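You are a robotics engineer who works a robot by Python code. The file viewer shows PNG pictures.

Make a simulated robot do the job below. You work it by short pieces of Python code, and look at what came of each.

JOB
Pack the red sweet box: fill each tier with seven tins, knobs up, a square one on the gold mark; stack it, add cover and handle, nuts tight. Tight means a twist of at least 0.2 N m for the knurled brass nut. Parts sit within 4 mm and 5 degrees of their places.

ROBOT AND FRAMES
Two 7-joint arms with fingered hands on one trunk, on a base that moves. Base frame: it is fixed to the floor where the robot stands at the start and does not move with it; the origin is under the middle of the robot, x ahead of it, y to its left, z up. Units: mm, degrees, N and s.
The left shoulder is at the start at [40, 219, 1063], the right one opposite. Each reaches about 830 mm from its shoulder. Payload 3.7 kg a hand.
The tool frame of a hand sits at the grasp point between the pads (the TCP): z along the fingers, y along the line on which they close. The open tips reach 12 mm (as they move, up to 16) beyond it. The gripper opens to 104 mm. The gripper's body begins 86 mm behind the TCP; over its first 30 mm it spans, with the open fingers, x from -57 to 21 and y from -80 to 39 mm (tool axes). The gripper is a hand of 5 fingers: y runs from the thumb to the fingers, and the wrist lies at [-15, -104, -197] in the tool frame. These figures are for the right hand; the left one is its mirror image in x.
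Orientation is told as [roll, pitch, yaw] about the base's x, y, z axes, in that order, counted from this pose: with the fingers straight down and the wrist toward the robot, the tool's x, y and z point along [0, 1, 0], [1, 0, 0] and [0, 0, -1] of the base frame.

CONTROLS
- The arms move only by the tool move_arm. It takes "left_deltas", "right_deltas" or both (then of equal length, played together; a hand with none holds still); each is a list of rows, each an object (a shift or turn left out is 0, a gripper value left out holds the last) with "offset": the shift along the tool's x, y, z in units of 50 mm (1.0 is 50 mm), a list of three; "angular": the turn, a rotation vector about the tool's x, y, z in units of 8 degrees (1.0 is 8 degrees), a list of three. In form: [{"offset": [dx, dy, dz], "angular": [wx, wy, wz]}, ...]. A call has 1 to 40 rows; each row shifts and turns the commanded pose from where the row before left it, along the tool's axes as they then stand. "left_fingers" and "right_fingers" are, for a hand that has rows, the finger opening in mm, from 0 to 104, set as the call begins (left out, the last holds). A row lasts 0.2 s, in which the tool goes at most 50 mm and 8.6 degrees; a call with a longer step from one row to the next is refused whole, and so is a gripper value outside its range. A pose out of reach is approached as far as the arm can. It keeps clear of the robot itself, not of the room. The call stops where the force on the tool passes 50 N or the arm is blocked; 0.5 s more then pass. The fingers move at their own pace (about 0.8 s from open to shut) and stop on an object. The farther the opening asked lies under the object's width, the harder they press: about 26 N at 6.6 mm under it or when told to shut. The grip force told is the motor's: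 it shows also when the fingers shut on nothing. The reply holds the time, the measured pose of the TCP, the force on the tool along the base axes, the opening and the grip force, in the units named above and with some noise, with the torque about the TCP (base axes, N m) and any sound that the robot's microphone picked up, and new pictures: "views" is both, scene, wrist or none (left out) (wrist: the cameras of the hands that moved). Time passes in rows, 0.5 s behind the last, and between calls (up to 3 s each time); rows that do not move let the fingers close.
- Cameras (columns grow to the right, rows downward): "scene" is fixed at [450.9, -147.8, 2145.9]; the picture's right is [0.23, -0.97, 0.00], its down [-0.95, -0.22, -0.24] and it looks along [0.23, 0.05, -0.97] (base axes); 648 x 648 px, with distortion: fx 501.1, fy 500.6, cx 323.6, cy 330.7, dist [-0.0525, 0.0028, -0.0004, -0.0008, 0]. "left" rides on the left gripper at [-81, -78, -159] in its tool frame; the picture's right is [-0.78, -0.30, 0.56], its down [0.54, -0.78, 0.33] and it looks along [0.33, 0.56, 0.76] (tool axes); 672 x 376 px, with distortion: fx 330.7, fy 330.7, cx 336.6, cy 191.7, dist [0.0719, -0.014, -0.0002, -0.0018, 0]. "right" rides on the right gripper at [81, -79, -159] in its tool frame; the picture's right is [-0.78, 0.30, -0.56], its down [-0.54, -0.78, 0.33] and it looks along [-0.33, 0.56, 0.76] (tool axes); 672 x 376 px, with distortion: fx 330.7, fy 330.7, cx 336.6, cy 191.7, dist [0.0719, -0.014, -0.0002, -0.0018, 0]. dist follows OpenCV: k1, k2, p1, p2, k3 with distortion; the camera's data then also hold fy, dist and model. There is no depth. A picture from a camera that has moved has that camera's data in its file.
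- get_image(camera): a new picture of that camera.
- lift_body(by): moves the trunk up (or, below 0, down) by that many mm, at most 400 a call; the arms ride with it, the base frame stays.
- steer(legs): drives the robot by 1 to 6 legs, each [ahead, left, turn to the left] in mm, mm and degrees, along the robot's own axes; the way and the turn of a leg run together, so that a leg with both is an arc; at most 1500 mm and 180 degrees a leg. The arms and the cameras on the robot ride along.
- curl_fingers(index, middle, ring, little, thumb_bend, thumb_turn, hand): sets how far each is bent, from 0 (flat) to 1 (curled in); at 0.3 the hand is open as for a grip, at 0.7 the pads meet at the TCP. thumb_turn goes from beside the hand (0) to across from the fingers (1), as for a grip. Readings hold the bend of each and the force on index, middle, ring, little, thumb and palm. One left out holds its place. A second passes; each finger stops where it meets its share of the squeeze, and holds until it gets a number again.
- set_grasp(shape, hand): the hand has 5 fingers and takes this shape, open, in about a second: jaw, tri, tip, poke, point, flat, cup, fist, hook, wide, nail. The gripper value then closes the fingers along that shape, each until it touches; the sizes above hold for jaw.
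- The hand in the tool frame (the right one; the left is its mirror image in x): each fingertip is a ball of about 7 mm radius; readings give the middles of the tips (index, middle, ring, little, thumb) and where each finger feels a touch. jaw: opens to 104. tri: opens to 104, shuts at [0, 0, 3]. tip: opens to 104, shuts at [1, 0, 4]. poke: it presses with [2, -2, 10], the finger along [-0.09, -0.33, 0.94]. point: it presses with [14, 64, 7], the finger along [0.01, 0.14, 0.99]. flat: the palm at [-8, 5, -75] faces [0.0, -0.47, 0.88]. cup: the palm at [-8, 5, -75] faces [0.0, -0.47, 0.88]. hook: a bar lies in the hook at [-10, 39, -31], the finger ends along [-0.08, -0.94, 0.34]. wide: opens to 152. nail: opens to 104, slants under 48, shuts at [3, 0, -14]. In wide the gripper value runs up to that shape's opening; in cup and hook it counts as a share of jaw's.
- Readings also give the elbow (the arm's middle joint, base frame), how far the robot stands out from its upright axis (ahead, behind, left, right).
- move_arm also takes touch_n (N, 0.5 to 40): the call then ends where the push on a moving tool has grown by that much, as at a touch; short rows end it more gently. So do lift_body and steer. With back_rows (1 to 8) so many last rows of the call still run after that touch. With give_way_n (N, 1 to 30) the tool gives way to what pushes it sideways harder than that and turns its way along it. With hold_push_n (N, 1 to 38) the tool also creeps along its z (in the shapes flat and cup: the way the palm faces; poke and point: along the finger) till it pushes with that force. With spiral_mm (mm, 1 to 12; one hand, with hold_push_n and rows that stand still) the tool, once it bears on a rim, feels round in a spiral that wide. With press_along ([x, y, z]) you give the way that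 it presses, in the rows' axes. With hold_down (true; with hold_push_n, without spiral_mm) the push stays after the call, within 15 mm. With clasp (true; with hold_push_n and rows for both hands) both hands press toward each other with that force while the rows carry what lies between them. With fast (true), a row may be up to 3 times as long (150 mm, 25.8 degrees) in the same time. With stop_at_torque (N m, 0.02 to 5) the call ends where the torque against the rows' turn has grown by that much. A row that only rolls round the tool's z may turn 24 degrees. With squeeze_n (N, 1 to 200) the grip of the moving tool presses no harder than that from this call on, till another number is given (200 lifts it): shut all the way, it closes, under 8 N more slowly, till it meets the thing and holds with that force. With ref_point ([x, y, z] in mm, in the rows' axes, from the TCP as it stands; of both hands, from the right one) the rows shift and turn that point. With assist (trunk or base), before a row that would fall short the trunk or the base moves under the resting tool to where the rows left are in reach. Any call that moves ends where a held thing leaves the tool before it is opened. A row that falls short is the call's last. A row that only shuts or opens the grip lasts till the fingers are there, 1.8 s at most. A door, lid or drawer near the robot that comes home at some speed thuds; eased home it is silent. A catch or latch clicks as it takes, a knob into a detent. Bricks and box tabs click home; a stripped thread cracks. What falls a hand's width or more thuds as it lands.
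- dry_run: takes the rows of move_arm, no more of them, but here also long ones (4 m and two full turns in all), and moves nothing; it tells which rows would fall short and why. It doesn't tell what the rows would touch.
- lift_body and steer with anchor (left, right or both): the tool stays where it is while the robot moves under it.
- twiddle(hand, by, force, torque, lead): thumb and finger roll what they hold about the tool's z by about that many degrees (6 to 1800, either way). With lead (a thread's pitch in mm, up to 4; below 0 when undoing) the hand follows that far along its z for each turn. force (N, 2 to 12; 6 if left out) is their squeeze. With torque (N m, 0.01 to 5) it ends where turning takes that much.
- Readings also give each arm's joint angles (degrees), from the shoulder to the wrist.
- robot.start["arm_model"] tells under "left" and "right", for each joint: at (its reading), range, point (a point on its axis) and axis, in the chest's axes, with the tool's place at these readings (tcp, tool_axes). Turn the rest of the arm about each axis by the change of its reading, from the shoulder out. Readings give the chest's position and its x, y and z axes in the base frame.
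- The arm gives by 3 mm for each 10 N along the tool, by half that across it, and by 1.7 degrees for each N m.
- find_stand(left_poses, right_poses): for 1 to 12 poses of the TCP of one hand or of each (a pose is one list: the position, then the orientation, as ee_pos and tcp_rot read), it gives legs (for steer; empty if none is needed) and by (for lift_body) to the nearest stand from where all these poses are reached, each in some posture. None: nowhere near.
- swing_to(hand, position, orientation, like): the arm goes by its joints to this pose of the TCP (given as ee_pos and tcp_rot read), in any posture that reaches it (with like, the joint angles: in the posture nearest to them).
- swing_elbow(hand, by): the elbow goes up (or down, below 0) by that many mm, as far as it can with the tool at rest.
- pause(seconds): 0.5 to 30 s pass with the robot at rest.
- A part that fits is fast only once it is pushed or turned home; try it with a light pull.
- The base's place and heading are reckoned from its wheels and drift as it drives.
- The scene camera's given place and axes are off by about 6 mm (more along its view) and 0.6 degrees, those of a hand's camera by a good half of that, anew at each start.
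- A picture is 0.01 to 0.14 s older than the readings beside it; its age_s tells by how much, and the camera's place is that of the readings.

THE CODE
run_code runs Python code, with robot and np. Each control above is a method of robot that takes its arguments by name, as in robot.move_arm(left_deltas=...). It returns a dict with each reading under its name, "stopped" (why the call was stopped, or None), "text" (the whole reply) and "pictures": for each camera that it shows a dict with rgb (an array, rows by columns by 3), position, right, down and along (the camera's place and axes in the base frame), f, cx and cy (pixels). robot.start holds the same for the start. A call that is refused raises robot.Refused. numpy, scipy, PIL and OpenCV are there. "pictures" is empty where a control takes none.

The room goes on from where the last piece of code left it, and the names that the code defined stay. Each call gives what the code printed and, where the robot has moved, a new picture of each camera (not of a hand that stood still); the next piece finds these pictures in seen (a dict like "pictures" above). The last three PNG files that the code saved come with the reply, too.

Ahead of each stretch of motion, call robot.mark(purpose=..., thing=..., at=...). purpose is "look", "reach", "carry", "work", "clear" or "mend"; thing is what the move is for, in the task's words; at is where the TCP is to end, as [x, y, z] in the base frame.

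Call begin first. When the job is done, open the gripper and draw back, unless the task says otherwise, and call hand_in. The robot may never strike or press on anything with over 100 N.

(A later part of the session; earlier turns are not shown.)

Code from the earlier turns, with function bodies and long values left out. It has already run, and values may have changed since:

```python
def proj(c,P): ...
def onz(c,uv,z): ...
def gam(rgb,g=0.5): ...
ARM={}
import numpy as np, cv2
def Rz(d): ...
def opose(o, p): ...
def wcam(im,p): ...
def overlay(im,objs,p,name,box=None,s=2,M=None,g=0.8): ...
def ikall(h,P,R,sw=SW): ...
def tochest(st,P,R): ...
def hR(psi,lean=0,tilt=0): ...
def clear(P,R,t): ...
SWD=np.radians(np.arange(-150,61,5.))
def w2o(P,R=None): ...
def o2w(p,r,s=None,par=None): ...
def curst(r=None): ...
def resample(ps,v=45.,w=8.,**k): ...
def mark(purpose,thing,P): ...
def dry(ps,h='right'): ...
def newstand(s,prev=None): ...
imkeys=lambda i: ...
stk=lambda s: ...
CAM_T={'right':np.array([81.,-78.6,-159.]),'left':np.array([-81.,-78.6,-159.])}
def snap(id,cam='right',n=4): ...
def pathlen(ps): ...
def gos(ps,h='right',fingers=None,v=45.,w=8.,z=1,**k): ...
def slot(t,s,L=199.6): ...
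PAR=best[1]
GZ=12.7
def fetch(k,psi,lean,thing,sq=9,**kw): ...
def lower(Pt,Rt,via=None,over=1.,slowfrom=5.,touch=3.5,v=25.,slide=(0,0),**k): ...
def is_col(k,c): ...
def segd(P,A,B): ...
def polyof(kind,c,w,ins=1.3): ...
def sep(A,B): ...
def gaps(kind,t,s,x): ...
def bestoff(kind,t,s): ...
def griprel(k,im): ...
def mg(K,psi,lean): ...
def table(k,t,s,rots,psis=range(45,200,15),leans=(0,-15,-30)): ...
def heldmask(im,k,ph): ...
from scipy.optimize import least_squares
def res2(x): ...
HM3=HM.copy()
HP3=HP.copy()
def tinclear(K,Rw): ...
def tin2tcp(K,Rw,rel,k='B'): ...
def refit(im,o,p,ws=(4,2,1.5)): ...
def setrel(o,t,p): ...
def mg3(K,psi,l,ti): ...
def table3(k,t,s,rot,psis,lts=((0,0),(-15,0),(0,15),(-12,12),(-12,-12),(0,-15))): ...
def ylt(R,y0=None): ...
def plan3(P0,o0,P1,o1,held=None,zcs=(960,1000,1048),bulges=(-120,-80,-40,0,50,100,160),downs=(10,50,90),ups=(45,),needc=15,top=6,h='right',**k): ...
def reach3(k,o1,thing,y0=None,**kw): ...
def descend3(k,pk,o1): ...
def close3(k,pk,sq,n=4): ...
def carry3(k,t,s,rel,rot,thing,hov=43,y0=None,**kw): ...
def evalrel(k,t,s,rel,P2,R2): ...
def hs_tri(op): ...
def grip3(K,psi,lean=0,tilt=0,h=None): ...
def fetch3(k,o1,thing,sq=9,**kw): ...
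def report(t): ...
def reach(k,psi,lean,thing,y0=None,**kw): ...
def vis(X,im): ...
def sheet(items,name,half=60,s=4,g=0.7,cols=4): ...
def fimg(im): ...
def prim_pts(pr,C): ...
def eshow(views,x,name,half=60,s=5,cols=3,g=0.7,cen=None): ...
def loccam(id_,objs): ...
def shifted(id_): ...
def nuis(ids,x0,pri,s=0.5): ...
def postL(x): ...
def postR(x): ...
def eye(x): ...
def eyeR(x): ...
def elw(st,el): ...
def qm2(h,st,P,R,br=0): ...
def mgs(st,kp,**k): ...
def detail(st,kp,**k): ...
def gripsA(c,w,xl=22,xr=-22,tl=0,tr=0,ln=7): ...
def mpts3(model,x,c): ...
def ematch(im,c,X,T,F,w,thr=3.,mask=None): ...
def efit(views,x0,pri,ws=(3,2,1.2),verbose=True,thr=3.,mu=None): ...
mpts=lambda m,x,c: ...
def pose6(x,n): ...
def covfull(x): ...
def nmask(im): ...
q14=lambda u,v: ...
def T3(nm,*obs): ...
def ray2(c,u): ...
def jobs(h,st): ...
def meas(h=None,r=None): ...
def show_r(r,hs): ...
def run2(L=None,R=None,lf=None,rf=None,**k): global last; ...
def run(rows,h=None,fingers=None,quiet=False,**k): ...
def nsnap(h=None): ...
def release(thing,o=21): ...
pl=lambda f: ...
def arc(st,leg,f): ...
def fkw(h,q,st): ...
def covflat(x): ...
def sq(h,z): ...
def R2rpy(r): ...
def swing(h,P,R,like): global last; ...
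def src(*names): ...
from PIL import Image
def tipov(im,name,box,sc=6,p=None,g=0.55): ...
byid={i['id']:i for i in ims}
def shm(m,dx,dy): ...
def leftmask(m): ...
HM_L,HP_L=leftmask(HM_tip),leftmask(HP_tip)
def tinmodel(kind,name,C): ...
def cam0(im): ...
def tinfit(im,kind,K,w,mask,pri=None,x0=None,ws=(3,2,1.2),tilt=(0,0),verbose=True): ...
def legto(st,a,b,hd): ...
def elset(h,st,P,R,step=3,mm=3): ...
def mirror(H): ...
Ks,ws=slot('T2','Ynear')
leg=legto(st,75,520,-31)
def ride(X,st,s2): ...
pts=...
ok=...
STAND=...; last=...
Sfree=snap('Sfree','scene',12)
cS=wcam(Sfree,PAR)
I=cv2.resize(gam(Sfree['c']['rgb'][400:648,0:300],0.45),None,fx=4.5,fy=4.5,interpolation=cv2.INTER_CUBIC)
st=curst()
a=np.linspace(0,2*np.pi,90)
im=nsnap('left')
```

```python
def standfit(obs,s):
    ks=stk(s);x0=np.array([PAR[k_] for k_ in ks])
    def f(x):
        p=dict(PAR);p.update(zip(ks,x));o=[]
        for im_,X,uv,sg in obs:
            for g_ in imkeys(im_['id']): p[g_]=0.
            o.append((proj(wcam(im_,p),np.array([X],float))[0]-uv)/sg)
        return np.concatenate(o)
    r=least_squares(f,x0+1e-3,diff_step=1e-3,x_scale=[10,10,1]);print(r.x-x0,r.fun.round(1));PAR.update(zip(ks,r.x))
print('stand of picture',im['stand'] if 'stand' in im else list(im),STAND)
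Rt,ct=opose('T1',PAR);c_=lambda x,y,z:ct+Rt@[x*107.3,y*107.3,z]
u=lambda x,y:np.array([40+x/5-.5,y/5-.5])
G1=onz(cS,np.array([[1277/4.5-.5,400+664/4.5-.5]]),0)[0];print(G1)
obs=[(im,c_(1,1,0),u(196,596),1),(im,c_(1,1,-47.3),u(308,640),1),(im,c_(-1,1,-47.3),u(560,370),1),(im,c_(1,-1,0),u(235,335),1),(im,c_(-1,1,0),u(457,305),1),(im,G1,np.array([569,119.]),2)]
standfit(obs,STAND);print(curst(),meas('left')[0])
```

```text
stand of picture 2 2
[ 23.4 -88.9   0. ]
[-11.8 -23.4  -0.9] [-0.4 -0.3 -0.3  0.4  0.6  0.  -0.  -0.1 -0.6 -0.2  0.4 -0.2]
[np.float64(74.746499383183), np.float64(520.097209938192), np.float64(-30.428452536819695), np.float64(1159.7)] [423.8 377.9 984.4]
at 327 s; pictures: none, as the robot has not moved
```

```python
T0=np.array([272,768,0.]);nT=np.array([.845,.535,0]);psi=-46;R=hR(psi)
HS=mirror(hs_tri(50));print(HS[-60:].round()[::6])
thumb=np.array([0,-32,3.])
Pp0=T0-nT*22+[0,0,40]-R@thumb;Pp1=Pp0+nT*40+[0,0,20];Pk=T0+nT*29+[0,0,33]
def baseclear(s_,P,R):
    W=np.r_[HS[:,:3]@R.T+P,[P+R@CAM_T['left']]];r=np.r_[HS[:,3],30]
    d=np.hypot(W[:,0]-s_[0],W[:,1]-s_[1])-265;return (np.hypot(np.maximum(d,0),np.maximum(W[:,2]-260,0))-r).min()
def jm(h,s_,P,R):
    p,r=tochest(s_,P,R);q,el,d=ikall(h,p,r,SWD*(1 if h=='right' else -1))
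    if q is None: return -99,d,None
    rg=ARM[h]['rng'];m=np.minimum(q[:,0]-rg[:,0],rg[:,1]-q[:,0]).min(1);i=m.argmax();return m[i],d,q[i,0]
for a in(75,105,135,165):
    print(a,[(b,round(min(baseclear([a,b],P,R) for P in(Pp0,Pp1,Pk))),round(max(jm('left',[a,b,-31,766],P,R)[1] for P in(Pp0,Pp1,Pk)))) for b in(470,450,430,410,390)])
```

```text
[[  27.   27.  -50.   11.]
 [  27.   -6.  -48.    8.]
 [  44.   28.  -50.   10.]
 [  44.   -2.  -46.    8.]
 [  -4.  -50. -128.   22.]
 [  38.   15.  -90.   20.]
 [  15.  -71. -156.   40.]
 [ -44.  -91. -177.   12.]
 [   9.   33.  -11.    8.]
 [   9.   42.  -38.   10.]]
75 [(470, -17, 585), (450, 2, 593), (430, 21, 602), (410, 40, 611), (390, 60, 621)]
105 [(470, -25, 585), (450, -6, 593), (430, 14, 602), (410, 34, 611), (390, 53, 621)]
135 [(470, -30, 586), (450, -10, 595), (430, 10, 603), (410, 30, 613), (390, 50, 623)]
165 [(470, -30, 590), (450, -12, 598), (430, 8, 606), (410, 28, 616), (390, 48, 625)]
at 327 s; pictures: none, as the robot has not moved
```

```python
HS=mirror(hs_tri(30));thumb=np.array([0,-22,3.])
Pp0=T0-nT*22+[0,0,40]-R@thumb;Pp1=Pp0+nT*40+[0,0,20]
Wr=lambda P,R:P+R@[15,-104,-197]
out=[]
for hd in range(-70,31,10):
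  best=None
  for a in range(-220,246,15):
    for b in range(300,860,15):
        sh=np.array([a,b,766])+Rz(hd)@[40,219,0];d=max(np.linalg.norm(Wr(P,R)-sh) for P in(Pp0,Pp1,Pk))
        if d>625: continue
        c=min(baseclear([a,b],P,R) for P in(Pp0,Pp1,Pk));sc_=min(c,30)+min(600-d,15)*2-np.hypot(a-75,b-520)*0.04
        out.append((sc_,a,b,hd,round(c),round(d)))
out.sort(reverse=True)
seen_=set()
for o in out:
    if o[3] in seen_: continue
    seen_.add(o[3]);print(np.round(o),[ (round(jm('left',[o[1],o[2],o[3],766],P,R)[0]),round(jm('left',[o[1],o[2],o[3],766],P,R)[1])) for P in(Pp0,Pk)])
```

```text
[ 51. 185. 420.  10.  27. 584.] [(45, 558), (39, 585)]
[ 51. 185. 420.   0.  27. 583.] [(37, 559), (39, 584)]
[  48. -175.  675.  -50.   32.  584.] [(45, 561), (39, 585)]
[  48. -175.  675.  -60.   32.  584.] [(39, 560), (39, 585)]
[  47. -190.  720.  -70.   40.  585.] [(36, 560), (37, 586)]
[ 46. 125. 420. -10.  27. 588.] [(37, 563), (37, 589)]
[ 46. 200. 420.  20.  27. 587.] [(51, 561), (37, 589)]
[  42. -160.  645.  -40.   26.  587.] [(48, 563), (38, 587)]
[ 40.  20. 450. -20.  26. 591.] [(40, 563), (35, 592)]
[ 37. -55. 495. -30.  26. 592.] [(41, 564), (34, 593)]
[ 28. 245. 405.  30.  32. 597.] [(48, 569), (30, 598)]
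at 327 s; pictures: none, as the robot has not moved
```

```python
print(robot.start['stands out'],robot.start['chest position'],robot.start['trunk travel left (down, up)'])
print(onz(cS,np.array([[20,646.],[150,646],[320,646],[500,646],[2,460],[2,560]]),0).round())
for id_ in('R0','L0'):
    i_=byid[id_];print(id_,i_['c']['position'],i_['c']['along'])
imr=nsnap('right')
Image.fromarray(np.vstack([np.hstack([gam(byid['L0']['c']['rgb'],.5),gam(byid['R0']['c']['rgb'],.5)]),np.hstack([gam(im['c']['rgb'],.5),gam(imr['c']['rgb'],.5)])])).save('a.png')
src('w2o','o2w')
Pb=[w2o(P,R) for P in(Pp0,Pp1,Pk)]
print(robot.find_stand(left_poses=[list(map(float,p))+list(map(float,R2rpy(r))) for p,r in Pb])['text'])
```

```text
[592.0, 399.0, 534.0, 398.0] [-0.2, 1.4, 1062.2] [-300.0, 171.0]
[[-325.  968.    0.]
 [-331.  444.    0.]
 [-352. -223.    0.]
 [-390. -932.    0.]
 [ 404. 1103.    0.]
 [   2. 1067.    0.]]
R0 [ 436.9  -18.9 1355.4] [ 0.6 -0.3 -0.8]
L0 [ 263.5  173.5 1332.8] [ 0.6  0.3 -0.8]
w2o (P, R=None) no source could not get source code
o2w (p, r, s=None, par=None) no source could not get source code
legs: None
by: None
at 327 s; pictures: scene, a.png
```

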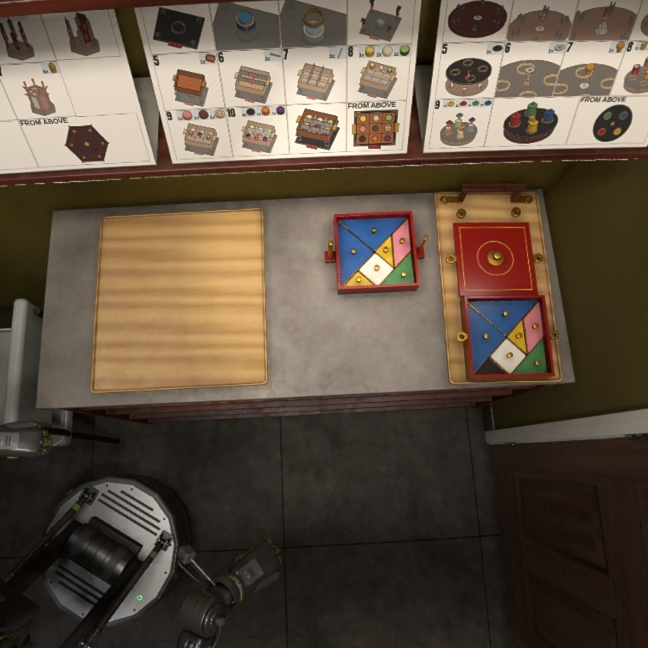

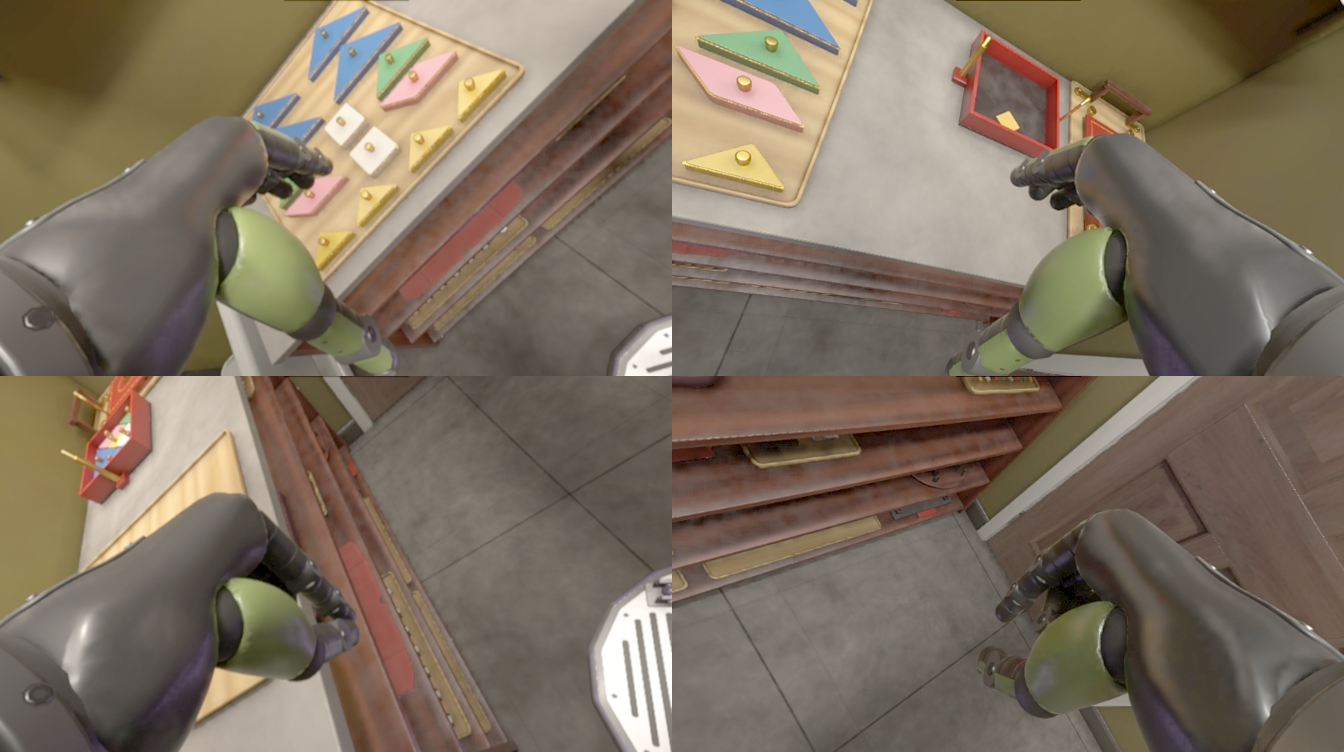

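```python
def pl(P,R):
    p,r=w2o(np.array(P,float),R);return list(map(float,p))+list(map(float,R2rpy(r)))
print(pl(*meas('left')),last['left_ee_pos'],last['left_tcp_rot'])
st=curst()
for z in(33,60,100,150,220,300):
  for o in((-46,0,0),(30,0,0),(30,0,25)):
    r=robot.find_stand(left_poses=[pl([295,780,z],hR(*o))]);s2=list(st)
    for l in r.get('legs') or []: s2=arc(s2,l,1)
    print(z,o,r.get('legs'),r.get('by'),np.round(s2[:3]))
```

```text
[304.50000000000006, 496.6, 984.4, 0.19999999999999393, 0.10000000000001923, -73.00000000000001] [304.5, 496.6, 984.4] [0.2, 0.1, -73.0]
33 (-46, 0, 0) None None [ 75. 520. -30.]
33 (30, 0, 0) None None [ 75. 520. -30.]
33 (30, 0, 25) None None [ 75. 520. -30.]
60 (-46, 0, 0) None None [ 75. 520. -30.]
60 (30, 0, 0) None None [ 75. 520. -30.]
60 (30, 0, 25) None None [ 75. 520. -30.]
100 (-46, 0, 0) [[-150.0, 75.0, 0.0]] -300.0 [-17. 661. -30.]
100 (30, 0, 0) [[0.0, -75.0, 0.0]] -300.0 [ 37. 455. -30.]
100 (30, 0, 25) [] -300.0 [ 75. 520. -30.]
150 (-46, 0, 0) [] -300.0 [ 75. 520. -30.]
150 (30, 0, 0) [] -300.0 [ 75. 520. -30.]
150 (30, 0, 25) [] -300.0 [ 75. 520. -30.]
220 (-46, 0, 0) [] -300.0 [ 75. 520. -30.]
220 (30, 0, 0) [] -300.0 [ 75. 520. -30.]
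220 (30, 0, 25) [] -300.0 [ 75. 520. -30.]
300 (-46, 0, 0) [] -300.0 [ 75. 520. -30.]
300 (30, 0, 0) [] -200.0 [ 75. 520. -30.]
300 (30, 0, 25) [] -200.0 [ 75. 520. -30.]
at 327 s; pictures: scene
```

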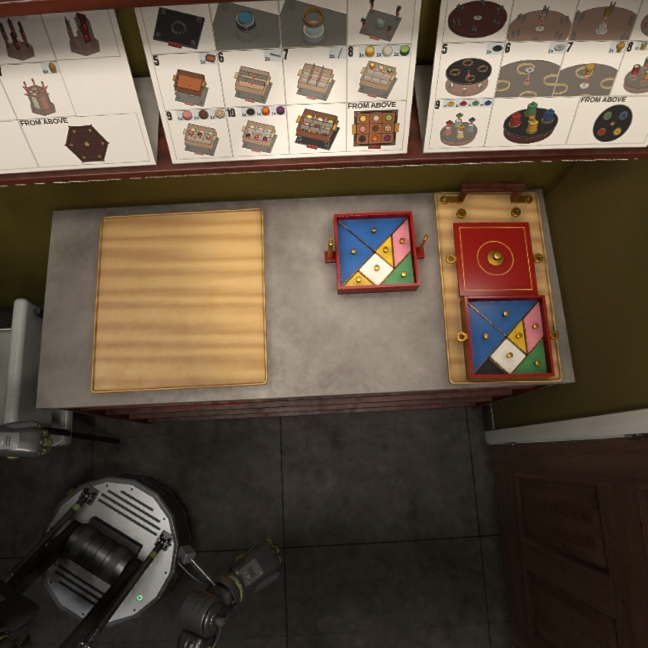

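```python
SWF=np.radians(np.arange(-180,180,5.))
def dpf(h,s_,ps,q0,maxd=14,extra=None):
    rg=ARM[h]['rng'];prev=np.array([q0]);val=np.array([999.]);back=[];Qs=[]
    for P,R in ps:
        q,el,d=ikall(h,*tochest(s_,P,R),SWF)
        if q is None: return -99,None
        E=np.repeat(elw(s_,el),2,0);q=q.reshape(-1,7);m=np.minimum(q-rg[:,0],rg[:,1]-q).min(1)
        if extra: m=np.minimum(m,extra(E))
        D=np.abs(q[:,None]-prev[None]).max(2);V=np.where(D<maxd,np.minimum(val[None],m[:,None])-D*0.002,-999);back.append(V.argmax(1));val=V.max(1);prev=q;Qs.append((q,E))
    i=val.argmax();v=val[i];o=[]
    for b,(q,E) in zip(back[::-1],Qs[::-1]): o.append(np.r_[q[i],E[i]]);i=b[i]
    return v,np.array(o[::-1])
from scipy.interpolate import CubicSpline
def spline(Ps,os_,n=40):
    Ps=np.array(Ps,float);s=np.r_[0,np.cumsum(np.linalg.norm(np.diff(Ps,axis=0),axis=1))];c=CubicSpline(s,np.c_[Ps,np.array(os_,float)],bc_type='natural')
    return [(x[:3],hR(*x[3:])) for x in c(np.linspace(0,s[-1],n))]
def rideP(P,R,st,s2): return ride(P,st,s2)+[0,0,s2[3]-st[3]],Rz(s2[2]-st[2])@R
st=curst();sB=[165,420,0,st[3]];P0,R0=rideP(*meas('left'),st,sB);print(P0,ylt(R0))
Ph=Pp0+[0,0,70+394];p0=ylt(R0)[0]
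for via in([(430,650,940),(330,770,760)],[(420,560,900),(330,690,700)],[(400,480,880),(350,620,680)]):
    key=spline([P0,*via,Ph],[(p0,0,0),(p0+3,0,0),(-50,0,0),(-46,0,0)]);ps=resample(key,20,4)
    v,Q=dpf('left',sB,ps,np.array(last['left_joint angles']),maxd=20);print(via,round(v))
    if Q is not None: print(Q[::5].round())
    n,txt=dry([rideP(P,R,sB,st) for P,R in key[1:]],'left');print(n,txt[:300])
```

```text
[538.  474.2 984.4] [-59.    0.2   0.1]
[(430, 650, 940), (330, 770, 760)] -4
[[  99.   47.  -96.  129.   79.  -53.   28.  432.  857. 1196.]
 [  32.   27.  -14.  139.   66. -111.    4.  372.  777.  929.]
 [   9.   43.    9.  147.   79. -101.   -5.  260.  857.  937.]
 [ -20.   34.   37.  146.   81. -102.  -29.  133.  825.  913.]
 [ -42.   27.   45.  138.   79.  -88.  -52.   31.  795.  945.]
 [ -46.   17.   42.  125.   75.  -82.  -72.    0.  746.  941.]
 [ -43.    9.   39.  110.   69.  -76.  -88.    5.  699.  920.]
 [ -37.    3.   36.   93.   66.  -69. -103.   27.  668.  898.]]
17 left hand would fall short: row 4, 5, 6, 7, 8 (row 4: joint 4 at its end (1 is at the shoulder); short by 32.0 mm and 1.0 degrees; another posture of the arm reaches the last pose; with assist the robot looks for a place from which the rows are in reach)
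left fingertips at the last pose, as now bent
[(420, 560, 900), (330, 690, 700)] -10
[[  99.   47.  -96.  129.   79.  -53.   28.  432.  857. 1196.]
 [  25.   20.  -18.  143.   54. -113.    3.  349.  740.  897.]
 [  -2.   -0.    8.  154.   41. -125.  -31.  212.  639.  843.]
 [ -26.   -0.   24.  150.   48. -106.  -52.   80.  646.  868.]
 [ -41.    4.   29.  136.   55.  -85.  -67.   12.  669.  909.]
 [ -47.   12.   24.  117.   63.  -64.  -77.  -10.  712.  937.]
 [ -45.   18.   16.   96.   76.  -48.  -93.    4.  744.  937.]]
15 left hand would fall short: row 3, 4, 5, 6, 7, 8 (row 3: joint 4 at its end (1 is at the shoulder); short by 38.0 mm and 1.0 degrees; another posture of the arm reaches the last pose; with assist the robot looks for a place from which the rows are in reach)
left fingertips at the last pose, as now b
[(400, 480, 880), (350, 620, 680)] -10
[[  99.   47.  -96.  129.   79.  -53.   28.  432.  857. 1196.]
 [  23.    7.  -23.  143.   41. -119.   -0.  345.  669.  877.]
 [ -16.  -24.  -13.  153.    3. -119.  -52.  145.  506.  877.]
 [ -34.  -14.    1.  149.   22.  -96.  -58.   47.  562.  895.]
 [ -38.  -10.   16.  136.   37.  -83.  -70.   25.  588.  903.]
 [ -38.   -6.   25.  119.   48.  -74.  -82.   24.  611.  900.]
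 [ -38.    1.   28.   99.   60.  -64.  -96.   23.  652.  900.]
 [ -34.    4.   32.   80.   69.  -61. -111.   41.  670.  889.]]
15 left hand would fall short: row 3, 4, 5, 6 (row 3: joint 4 at its end (1 is at the shoulder); short by 39.0 mm and 1.0 degrees; another posture of the arm reaches the last pose; with assist the robot looks for a place from which the rows are in reach)
left fingertips at the last pose, as now bent (b
at 327 s; pictures: scene
```

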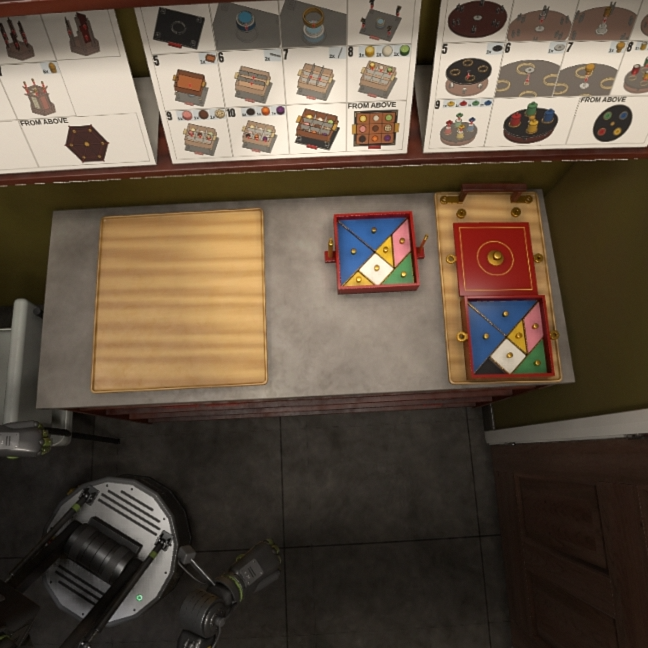

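```python
def boxd(W,lo,hi): return np.linalg.norm(np.maximum(np.maximum(lo-W,W-hi),0),axis=-1)
OB=[(np.array([435,550,0.]),np.array([950,1300,830.])),(np.array([535,-960,0.]),np.array([1114,440,872.]))]
obd=lambda W:np.min([boxd(W,*o) for o in OB],axis=0)
HS=mirror(hs_tri(104))
def handd(ps): return min((obd(HS[:,:3]@R.T+P)-HS[:,3]).min() for P,R in ps)
for sB in([40,440,-17],[20,450,-20],[0,455,-22],[70,430,-13]):
    HS=mirror(hs_tri(30));R=hR(-46);print(sB,round(min(baseclear(sB,P,R) for P in(Pp0,Pp1,Pk))),[round(jm('left',[*sB,765],P,R)[1]) for P in(Pp0,Pp1,Pk)])
HS=mirror(hs_tri(104));sB=[20,445,-19,st[3]];P0,R0=rideP(*meas('left'),st,sB);p0=ylt(R0)[0];print(P0,p0)
rng_=np.random.default_rng(0);c=[]
for i in range(400):
    v1=[rng_.uniform(330,440),rng_.uniform(380,560),rng_.uniform(780,860)];v2=[rng_.uniform(280,380),rng_.uniform(480,720),rng_.uniform(580,680)];ps1=rng_.uniform(-90,-60);ps2=rng_.uniform(-75,-45)
    key=spline([P0,v1,v2,Ph],[(p0,0,0),(ps1,0,0),(ps2,0,0),(-46,0,0)],24);hd_=handd(key)
    if hd_<35: continue
    v,Q=dpf('left',sB,key,np.array(last['left_joint angles']),maxd=18,extra=lambda E:(obd(E)-60)/2)
    if Q is not None: c.append((min(v,14)*20+min(hd_,60)-pathlen(key)*0.2,round(v),round(hd_),round(pathlen(key)),np.round(v1),np.round(v2),round(ps1),round(ps2),key,Q))
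c.sort(key=lambda x:-x[0]);print(len(c))
for x in c[:4]:
    print(x[1:8]);n,txt=dry([rideP(P,R,sB,st) for P,R in x[8][1:]],'left');print(n,txt[:200])
print(c[0][9][::3].round())
```

```text
[40, 440, -17] 27 [562, 556, 591]
[20, 450, -20] 26 [562, 557, 591]
[0, 455, -22] 30 [564, 559, 593]
[70, 430, -13] 27 [562, 555, 590]
[390.3 374.8 984.4] -77.95993661206279
90
(15, 54, 639, array([368., 427., 805.]), array([287., 601., 614.]), -85, -53)
15 every row is in reach
left fingertips at the last pose, as now bent (base frame): [[152.0, 847.0, 504.0], [155.0, 858.0, 566.0], [163.0, 873.0, 573.0], [171.0, 883.0, 578.0], [147.0, 855.0, 504.0]]
(15, 53, 658, array([404., 438., 853.]), array([295., 521., 664.]), -77, -58)
15 every row is in reach
left fingertips at the last pose, as now bent (base frame): [[152.0, 847.0, 504.0], [155.0, 858.0, 567.0], [164.0, 873.0, 574.0], [171.0, 883.0, 579.0], [147.0, 856.0, 505.0]]
(15, 67, 696, array([387., 410., 787.]), array([283., 491., 625.]), -80, -54)
16 every row is in reach
left fingertips at the last pose, as now bent (base frame): [[152.0, 847.0, 504.0], [154.0, 858.0, 567.0], [163.0, 873.0, 574.0], [170.0, 883.0, 579.0], [147.0, 855.0, 505.0]]
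(15, 58, 692, array([397., 383., 789.]), array([296., 565., 581.]), -62, -68)
16 every row is in reach
left fingertips at the last pose, as now bent (base frame): [[152.0, 847.0, 503.0], [155.0, 858.0, 566.0], [163.0, 873.0, 573.0], [171.0, 883.0, 578.0], [147.0, 855.0, 504.0]]
[[ 106.   46. -103.  129.   80.  -48.   29.  412.  770. 1219.]
 [  94.   49. -108.  129.   69.  -41.   22.  411.  782. 1170.]
 [  81.   53. -111.  127.   56.  -36.   20.  400.  799. 1121.]
 [  72.   56. -118.  126.   30.  -31.   37.  381.  819. 1092.]
 [  62.   60. -124.  125.   -5.  -32.   67.  355.  841. 1068.]
 [  50.   62. -127.  119.  -32.  -37.   94.  326.  859. 1047.]
 [  39.   63. -128.  107.  -52.  -41.  117.  304.  868. 1029.]
 [  29.   61. -124.   92.  -69.  -41.  138.  283.  871. 1008.]]
at 327 s; pictures: scene
```

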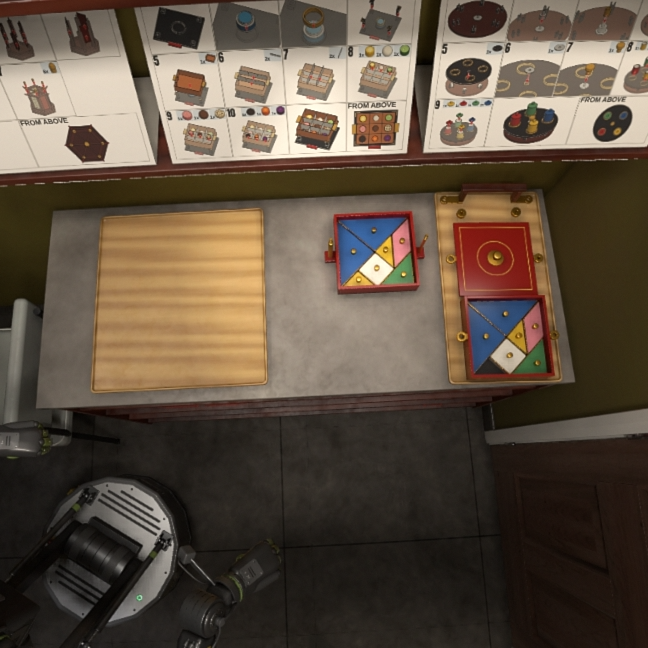

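```python
keyD=c[0][8];R=hR(-46);up=np.array([0,0,395.])
ext=keyD+[(Pp0+up,R),(Pp1+up,R),(Pk+up+[0,0,25],R),(Pk+up,R),(Pk+up+[15,15,-3],R)]
n,txt=dry([rideP(P,R_,sB,st) for P,R_ in ext[1:]],'left');print(n,txt[:300])
if txt.startswith('every'):
    leg=legto(curst(),*sB[:3]);print(leg,[round(np.hypot(*(np.array(arc(curst(),leg,f)[:2])-[295,731]))) for f in(0,.25,.5,1)])
    last=robot.steer(legs=[leg]);show_r(last,['left','right']);print(curst())
    STAND+=1;newstand(STAND)
```

```text
19 every row is in reach
left fingertips at the last pose, as now bent (base frame): [[190.0, 909.0, 422.0], [192.0, 920.0, 485.0], [201.0, 935.0, 491.0], [208.0, 944.0, 496.0], [185.0, 917.0, 423.0]]
[-18.364799021273818, -91.25895305248562, 11.428452536819695] [305, 328, 351, 397]
L t=328.6 P [389.9 375.9 985.5] ylt [-77.9   0.2  -0.1] F [0.0, 0.1, -0.8] M [0.0, -0.03, -0.02] open 0.0 grip 8.4 [0.0, 0.1, 0.0, 0.1, 0.0, 0.0] q [111, 46, -109, 129, 82, -45, 30] elb [ 403.  772. 1239.]
R t=328.6 P [ 261.5 -160.2  998.6] ylt [-45.9  -0.4   0.1] F [0.3, 0.1, 0.9] M [0.05, 0.0, -0.02] open 16.5 grip 0.1 [0.0, 0.0, 0.0, 0.1, 0.1, 0.0] q [106, 92, -98, 112, 65, -72, 49] elb [-110.  -79. 1156.]
[np.float64(18.828767584553773), np.float64(444.08578138631844), np.float64(-18.898499511233148), np.float64(1159.6)]
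at 329 s; pictures: scene, right, left
```

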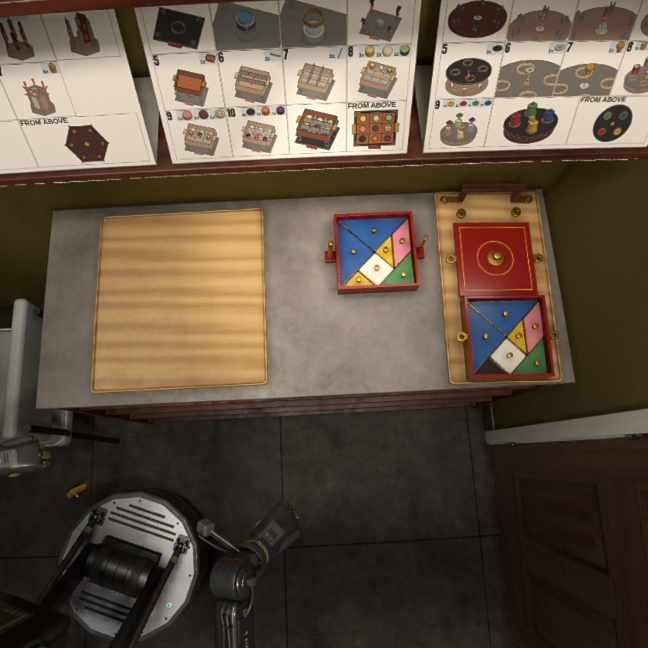

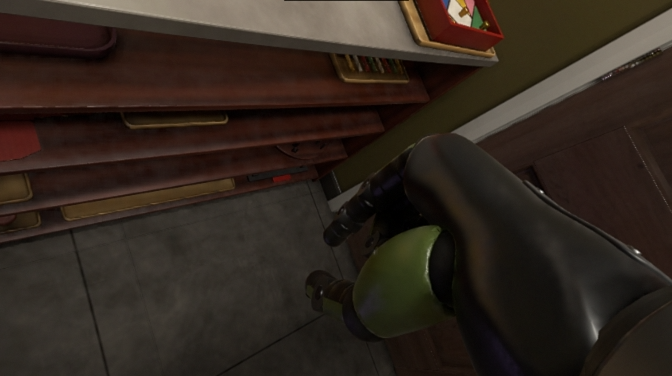

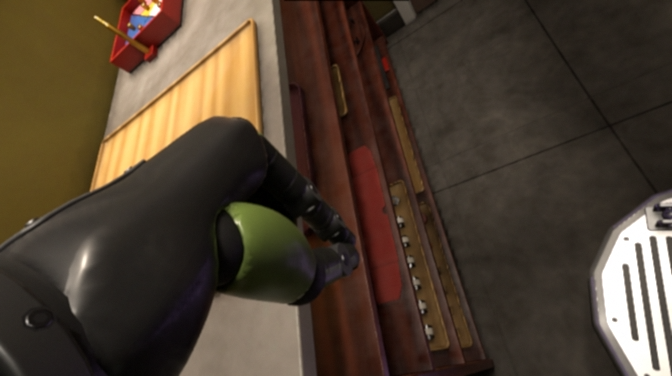

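```python
last=robot.set_grasp(shape='tri',hand='left');print(last['left_opening'],last['left_fingertips'])
P,R=meas('left');key=[(P,R)]+keyD[1:];print(np.linalg.norm(P-keyD[0][0]))
gos(key[1:],h='left',fingers=30,v=45,w=7.5);print(meas('left')[0]-key[-1][0])
HM3_L=leftmask(HM3);HP3_L=leftmask(HP3);HM,HP=HM3_L,HP3_L
im=nsnap();imF0=im;cL=cam0(im);print(proj(cL,np.array([T0+[0,0,20]])))
```

```text
96.8 [[-8.5, 52.9, 4.8], [9.3, 55.6, 4.2], [25.1, -6.5, -57.0], [36.4, -7.7, -63.0], [-0.1, -54.4, 2.9]]
1.9871866952309192
L t=334.3 P [269.5 741.2 508.9] ylt [-46.3  -0.    0.1] F [-0.3, -0.6, -0.9] M [-0.01, 0.0, 0.0] open 31.8 grip 0.0 [0.0, 0.1, 0.0, 0.0, 0.0, 0.0] q [0, 62, -87, 79, -94, -29, 151] elb [217. 897. 992.]
[0.9 0.8 1.9]
[[494.  320.3]]
at 334 s; pictures: scene, left
```

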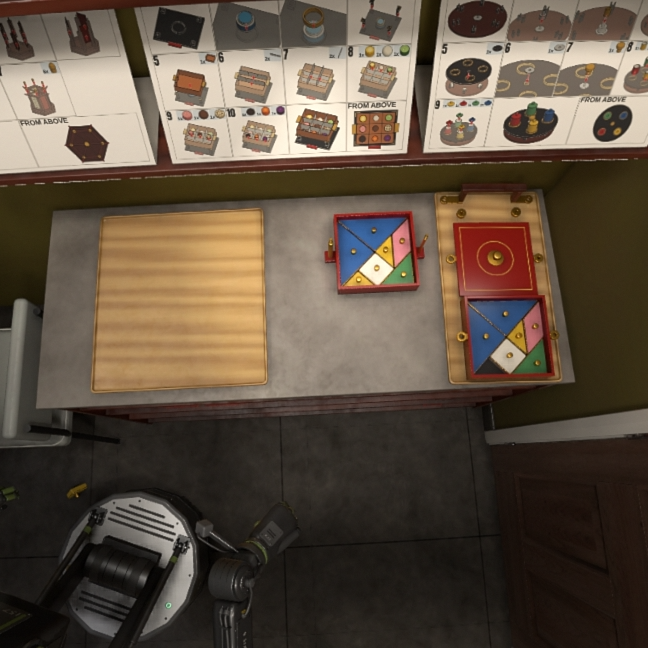

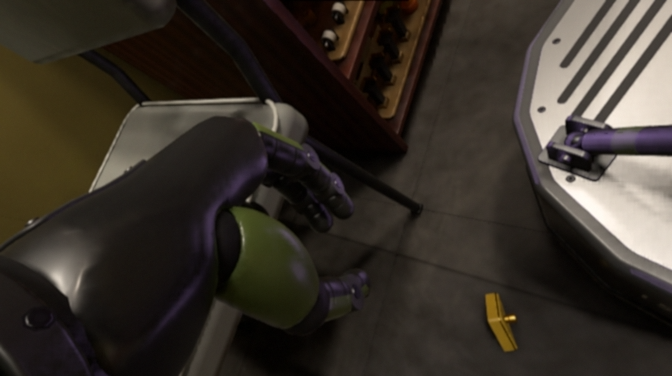

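```python
P,R=meas();R=hR(-46);d_=np.array([-8,-5,0])
n,txt=dry([(Pp0+up+d_,R),(Pp1+up+d_,R),(Pk+up+[0,0,25]+d_,R),(Pk+up+d_,R),(Pk+up+[15,15,-3],R)],'left');print(n,txt[:300])
print(last['trunk travel left (down, up)'],last['stands out'])
if txt.startswith('every'):
    last=robot.lift_body(by=-393);show_r(last,['left','right']);print(last['trunk travel left (down, up)'],last['stands out'],curst())
    im=nsnap();imF1=im
    Image.fromarray(gam(im['c']['rgb'][180:376,280:520],0.6)).resize((1200,980),Image.BICUBIC).save('a.png')
```

```text
5 left hand would fall short: row 4, 5 (row 4: joint 7 at its end (1 is at the shoulder); short by 21.0 mm and 0.0 degrees; another posture of the arm reaches the last pose; with assist the robot looks for a place from which the rows are in reach)
left fingertips at the last pose, as now bent (base fr
[-397.0, 74.0] [469.0, 347.0, 550.0, 597.0]
at 334 s; pictures: scene
```

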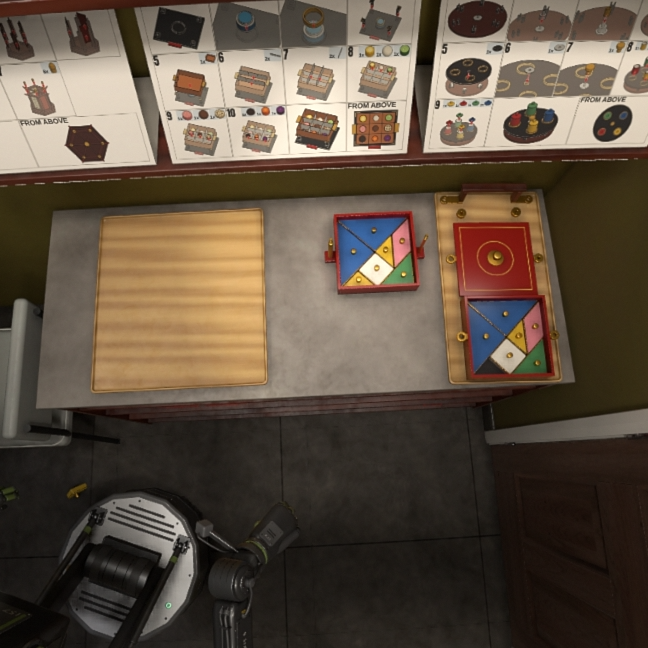

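```python
sL=[*curst()[:3],765]
for nm,P in(('now',meas()[0]-[0,0,395]),('push',Pp0+d_),('pick',Pk+d_)):
    q,el,d=ikall('left',*tochest(sL,P,R),SWF[::3]);E=elw(sL,el);rg=ARM['left']['rng'];print(nm,round(d))
    for i in range(len(q)):
        m=np.minimum(q[i]-rg[:,0],rg[:,1]-q[i]).min(1)
        if m.max()>0: print('  ',q[i,0].round().astype(int).tolist(),round(m[0]),'|',q[i,1,4:].round().astype(int).tolist(),round(m[1]),E[i].round())
```

```text
now 498
   [9, 61, -100, 78, -89, -34, 151] 21 | [91, 34, -29] 47 [234. 887. 597.]
   [25, 58, -126, 78, -79, -44, 153] 19 | [101, 44, -27] 21 [274. 863. 595.]
   [32, 0, 138, 78, -11, -91, -160] 9 | [169, 91, 20] -5 [277. 604. 489.]
   [25, -6, 126, 78, 1, -91, -150] 17 | [-179, 91, 30] -15 [238. 584. 474.]
   [17, -10, 113, 78, 12, -90, -140] 13 | [-168, 90, 40] -4 [194. 576. 462.]
   [8, -13, 99, 78, 24, -87, -131] 10 | [-156, 87, 49] 8 [148. 578. 455.]
   [-1, -13, 85, 78, 34, -83, -122] 10 | [-146, 83, 58] 10 [104. 591. 452.]
   [-10, -11, 71, 78, 44, -76, -114] 12 | [-136, 76, 66] 12 [ 64. 615. 455.]
   [-19, -7, 58, 78, 53, -69, -108] 16 | [-127, 69, 72] 16 [ 32. 647. 462.]
   [-26, -2, 45, 78, 62, -61, -102] 21 | [-118, 61, 78] 21 [  9. 685. 474.]
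   [-32, 5, 34, 78, 71, -52, -97] 28 | [-109, 52, 83] 28 [ -4. 727. 489.]
   [-36, 13, 22, 78, 80, -42, -94] 30 | [-100, 42, 86] 30 [ -4. 770. 506.]
   [-39, 22, 11, 78, 90, -32, -92] 27 | [-90, 32, 88] 27 [  7. 811. 525.]
   [-40, 31, 0, 78, 104, -23, -95] 26 | [-76, 23, 85] 26 [ 30. 846. 544.]
   [-38, 40, -13, 78, 129, -14, -109] 28 | [-51, 14, 71] 28 [ 62. 875. 561.]
   [-34, 49, -28, 78, -175, -10, -155] -11 | [5, 10, 25] 32 [101. 894. 576.]
   [-25, 56, -47, 78, -124, -15, 164] 8 | [56, 15, -16] 41 [145. 903. 587.]
   [-10, 61, -72, 78, -102, -24, 153] 19 | [78, 24, -27] 56 [190. 900. 595.]
push 561
   [3, 46, -95, 55, -103, -34, 167] 5 | [77, 34, -13] 52 [207. 841. 533.]
   [13, 45, -115, 55, -89, -41, 166] 6 | [91, 41, -14] 32 [235. 825. 531.]
   [20, 41, -133, 55, -77, -48, 167] 5 | [103, 48, -13] 14 [258. 804. 527.]
   [23, 5, 142, 55, -10, -76, -161] 5 | [170, 76, 19] -6 [240. 642. 469.]
   [18, 0, 128, 55, 2, -77, -154] 18 | [-178, 77, 26] -14 [213. 628. 461.]
   [13, -3, 115, 55, 13, -76, -146] 20 | [-167, 76, 34] -3 [183. 620. 454.]
   [6, -5, 101, 55, 25, -74, -139] 18 | [-155, 74, 41] 9 [152. 621. 450.]
   [0, -6, 87, 55, 36, -70, -133] 17 | [-144, 70, 47] 17 [121. 629. 448.]
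   [-7, -5, 73, 55, 47, -65, -127] 18 | [-133, 65, 53] 18 [ 93. 645. 450.]
   [-13, -2, 59, 55, 58, -60, -122] 21 | [-122, 60, 58] 21 [ 70. 666. 454.]
   [-18, 2, 45, 55, 69, -53, -118] 25 | [-111, 53, 62] 25 [ 54. 693. 461.]
   [-22, 7, 32, 55, 80, -46, -116] 30 | [-100, 46, 64] 30 [ 45. 722. 469.]
   [-25, 13, 19, 55, 93, -39, -115] 36 | [-87, 39, 65] 36 [ 44. 752. 480.]
   [-27, 20, 6, 55, 108, -32, -118] 39 | [-72, 32, 62] 39 [ 51. 781. 491.]
   [-27, 26, -7, 55, 127, -26, -124] 37 | [-53, 26, 56] 39 [ 66. 807. 501.]
   [-25, 33, -22, 55, 153, -21, -138] 11 | [-27, 21, 42] 41 [ 88. 828. 512.]
   [-21, 38, -37, 55, -175, -20, -158] -11 | [5, 20, 22] 45 [115. 842. 520.]
   [-14, 43, -55, 55, -145, -23, -176] -4 | [35, 23, 4] 52 [145. 850. 527.]
   [-6, 46, -74, 55, -121, -28, 172] 0 | [59, 28, -8] 53 [176. 849. 531.]
pick 589
   [5, 43, -97, 39, -117, -39, -173] -1 | [63, 39, 7] 37 [209. 825. 520.]
   [11, 42, -116, 39, -101, -44, -176] -4 | [79, 44, 4] 31 [227. 814. 519.]
   [16, 39, -133, 39, -87, -49, -176] -4 | [93, 49, 4] 14 [242. 799. 516.]
   [18, 13, 139, 39, -11, -70, -155] 8 | [169, 70, 25] -5 [227. 694. 470.]
   [14, 10, 126, 39, 1, -71, -149] 21 | [-179, 71, 31] -15 [209. 686. 462.]
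   [10, 7, 112, 39, 13, -70, -144] 28 | [-167, 70, 36] -3 [189. 682. 457.]
   [5, 6, 98, 39, 26, -68, -139] 29 | [-154, 68, 41] 10 [168. 683. 454.]
   [1, 6, 85, 39, 38, -66, -134] 29 | [-142, 66, 46] 22 [148. 690. 453.]
   [-4, 7, 71, 39, 50, -62, -130] 30 | [-130, 62, 50] 30 [130. 701. 454.]
   [-8, 9, 57, 39, 63, -58, -127] 32 | [-117, 58, 53] 32 [115. 715. 457.]
   [-12, 12, 44, 39, 75, -53, -125] 35 | [-105, 53, 55] 35 [104. 733. 462.]
   [-15, 16, 30, 39, 89, -48, -124] 37 | [-91, 48, 56] 37 [ 99. 752. 470.]
   [-17, 20, 17, 39, 104, -43, -124] 37 | [-76, 43, 56] 37 [ 99. 772. 478.]
   [-18, 25, 3, 39, 120, -38, -127] 37 | [-60, 38, 53] 37 [104. 791. 487.]
   [-18, 30, -12, 39, 138, -34, -133] 26 | [-42, 34, 47] 37 [115. 807. 495.]
   [-16, 34, -27, 39, 159, -32, -141] 5 | [-21, 32, 39] 37 [129. 820. 503.]
   [-12, 38, -43, 39, -178, -31, -151] -14 | [2, 31, 29] 37 [147. 829. 511.]
   [-7, 41, -61, 39, -156, -32, -160] 8 | [24, 32, 20] 37 [168. 832. 516.]
   [-1, 43, -79, 39, -135, -35, -168] 4 | [45, 35, 12] 37 [189. 831. 519.]
at 334 s; pictures: none, as the robot has not moved
```

```python
Xm=onz(cL,np.array([[500,322.]]),20)[0];print(Xm);d_=np.r_[Xm[:2]-T0[:2],0]
Pt=Pp0+d_-nT*3+[0,0,48+393];print(Pt-meas()[0])
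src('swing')
swing('left',Pt,R,[5,56,-96,70,85,33,-22]);print(meas()[0]-Pt)
n,txt=dry([(Pp0+up+d_,R),(Pp1+up+d_,R),(Pk+up+[0,0,25]+d_,R),(Pk+up+d_,R),(Pk+up+[15,15,-3],R)],'left');print(n,txt[:300])
if txt.startswith('every'):
    last=robot.lift_body(by=-393);show_r(last,['left','right']);print(last['trunk travel left (down, up)'],last['stands out'],curst())
    im=nsnap();imF1=im
    Image.fromarray(gam(im['c']['rgb'][180:376,280:520],0.6)).resize((1200,980),Image.BICUBIC).save('a.png')
```

```text
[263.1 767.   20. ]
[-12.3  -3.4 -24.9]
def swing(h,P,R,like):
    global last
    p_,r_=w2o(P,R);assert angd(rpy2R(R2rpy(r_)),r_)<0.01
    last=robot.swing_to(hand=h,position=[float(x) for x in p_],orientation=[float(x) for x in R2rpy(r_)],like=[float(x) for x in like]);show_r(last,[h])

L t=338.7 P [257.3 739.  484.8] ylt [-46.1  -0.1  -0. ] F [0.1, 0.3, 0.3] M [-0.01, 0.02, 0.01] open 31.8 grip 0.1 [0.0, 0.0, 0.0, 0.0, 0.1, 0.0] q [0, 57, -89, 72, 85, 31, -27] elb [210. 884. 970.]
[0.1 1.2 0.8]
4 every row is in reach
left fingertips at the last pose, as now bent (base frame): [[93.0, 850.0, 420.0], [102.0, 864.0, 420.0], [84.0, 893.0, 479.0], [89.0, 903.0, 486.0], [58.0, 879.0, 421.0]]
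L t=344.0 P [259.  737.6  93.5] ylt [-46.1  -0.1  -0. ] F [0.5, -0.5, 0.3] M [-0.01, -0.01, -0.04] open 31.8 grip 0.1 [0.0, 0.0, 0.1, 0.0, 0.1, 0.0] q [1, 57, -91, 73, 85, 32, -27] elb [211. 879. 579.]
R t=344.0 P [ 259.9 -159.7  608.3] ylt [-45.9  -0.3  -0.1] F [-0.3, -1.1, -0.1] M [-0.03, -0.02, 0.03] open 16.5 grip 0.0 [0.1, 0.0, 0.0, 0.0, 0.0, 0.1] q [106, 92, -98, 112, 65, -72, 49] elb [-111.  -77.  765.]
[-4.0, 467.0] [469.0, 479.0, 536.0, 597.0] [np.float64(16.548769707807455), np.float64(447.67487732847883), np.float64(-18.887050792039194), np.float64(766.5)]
at 344 s; pictures: scene, right, left, a.png
```

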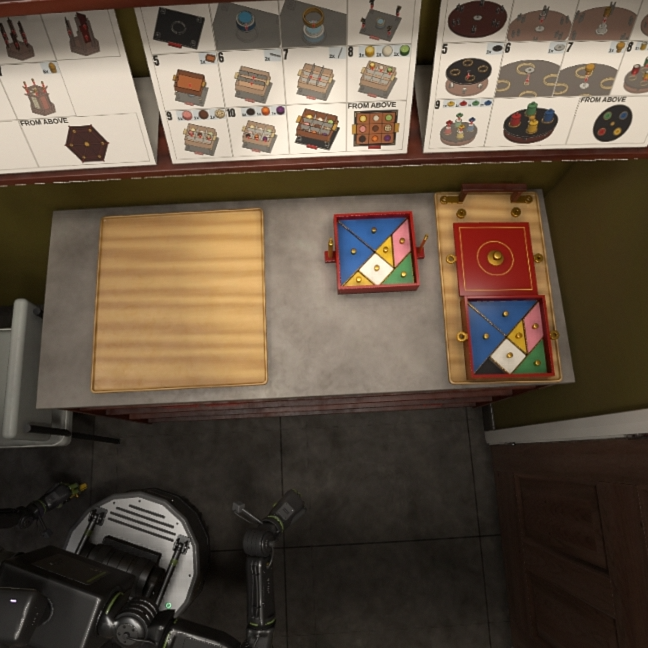

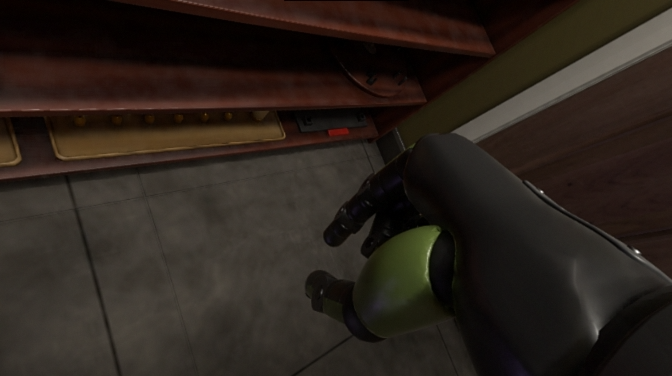

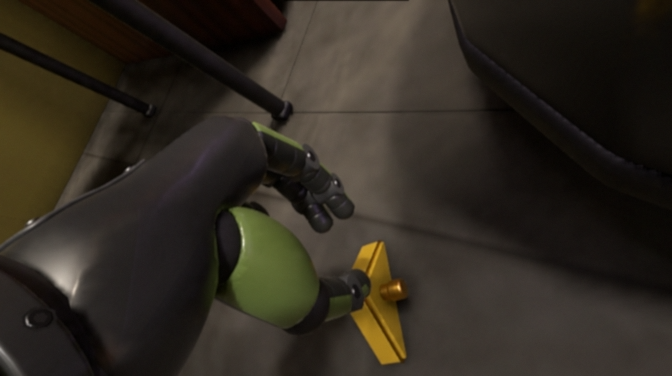

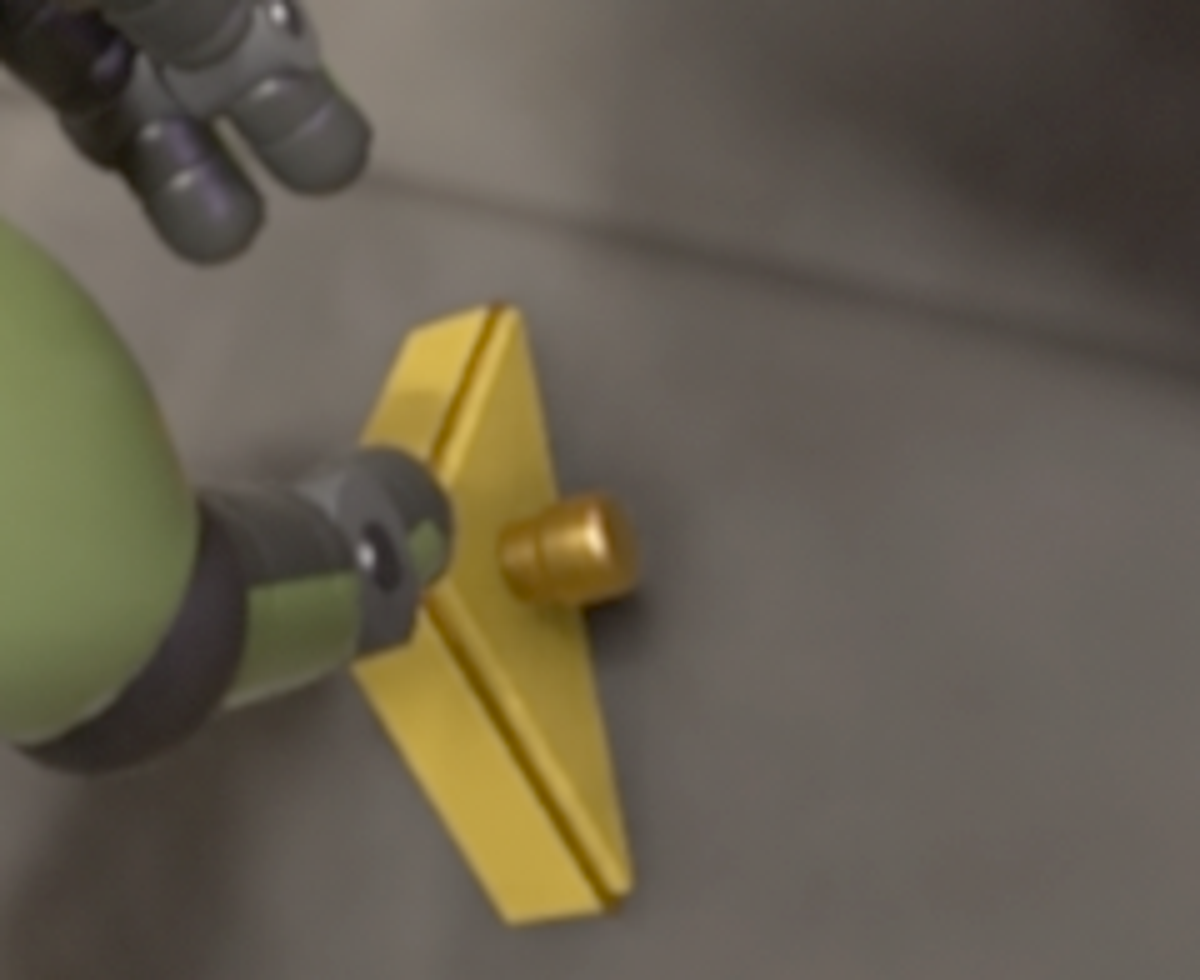

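```python
cL=cam0(imF1);u5=lambda x,y:np.array([280+x/5-.5,180+y/5-.5])
def stpose(x):
    n=np.array([np.cos(np.radians(x[2])),np.sin(np.radians(x[2])),0]);Rr=np.c_[[0,0,1.],np.cross(-n,[0,0,1.]),-n];return Rr,np.array([x[0],x[1],x[3]+15.3])-n*10,n
Rr,_,_=stpose([0,0,32,0]);print(Rr[:,1])
sy=np.sign(Rr[:,1]@[0.535,-.845,0])
L_=np.array([[-13.2,sy*44.5,-20],[-13.2,-sy*44.5,-20],[-13.4,sy*42.8,0],[-13.4,-sy*42.8,0]]);U=np.array([u5(410,330),u5(508,923),u5(517,310),u5(631,888)])
f=lambda x:np.r_[(proj(cL,L_@stpose(x)[0].T+stpose(x)[1])-U).ravel(),x[3]/3]
r=least_squares(f,[263,767,32,0.]);xs=r.x;print(xs,r.fun.round(1))
Rr,tt,n=stpose(xs);Pl=polyof('Y',np.zeros(3),0);I=cv2.resize(gam(imF1['c']['rgb'][220:376,320:460],0.6),None,fx=6,fy=6,interpolation=cv2.INTER_CUBIC)
a=np.linspace(0,2*np.pi,30)
for X in (np.c_[Pl,np.zeros(6)],np.c_[Pl,np.zeros(6)-20],np.c_[4.42+7*np.cos(a),7*np.sin(a),0*a+15],np.c_[4.42+5.5*np.cos(a),5.5*np.sin(a),0*a]):
    cv2.polylines(I,[((proj(cL,X@Rr.T+tt)+.5-[320,220])*6).astype(np.int32)],True,(0,255,255),1,cv2.LINE_AA)
Image.fromarray(I).save('a.png');print(last['left_fingertips'])
```

```text
[-0.5  0.8  0. ]
[268.6 764.5  31.3   2.4] [ 0.3  0.6 -0.1 -0.7 -0.2  0.   0.1  0.2  0.8]
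[[-8.5, 21.5, 4.1], [8.4, 22.4, 4.0], [25.2, -6.9, -54.5], [36.7, -8.5, -61.4], [-0.5, -22.8, 3.3]]
at 344 s; pictures: a.png
```

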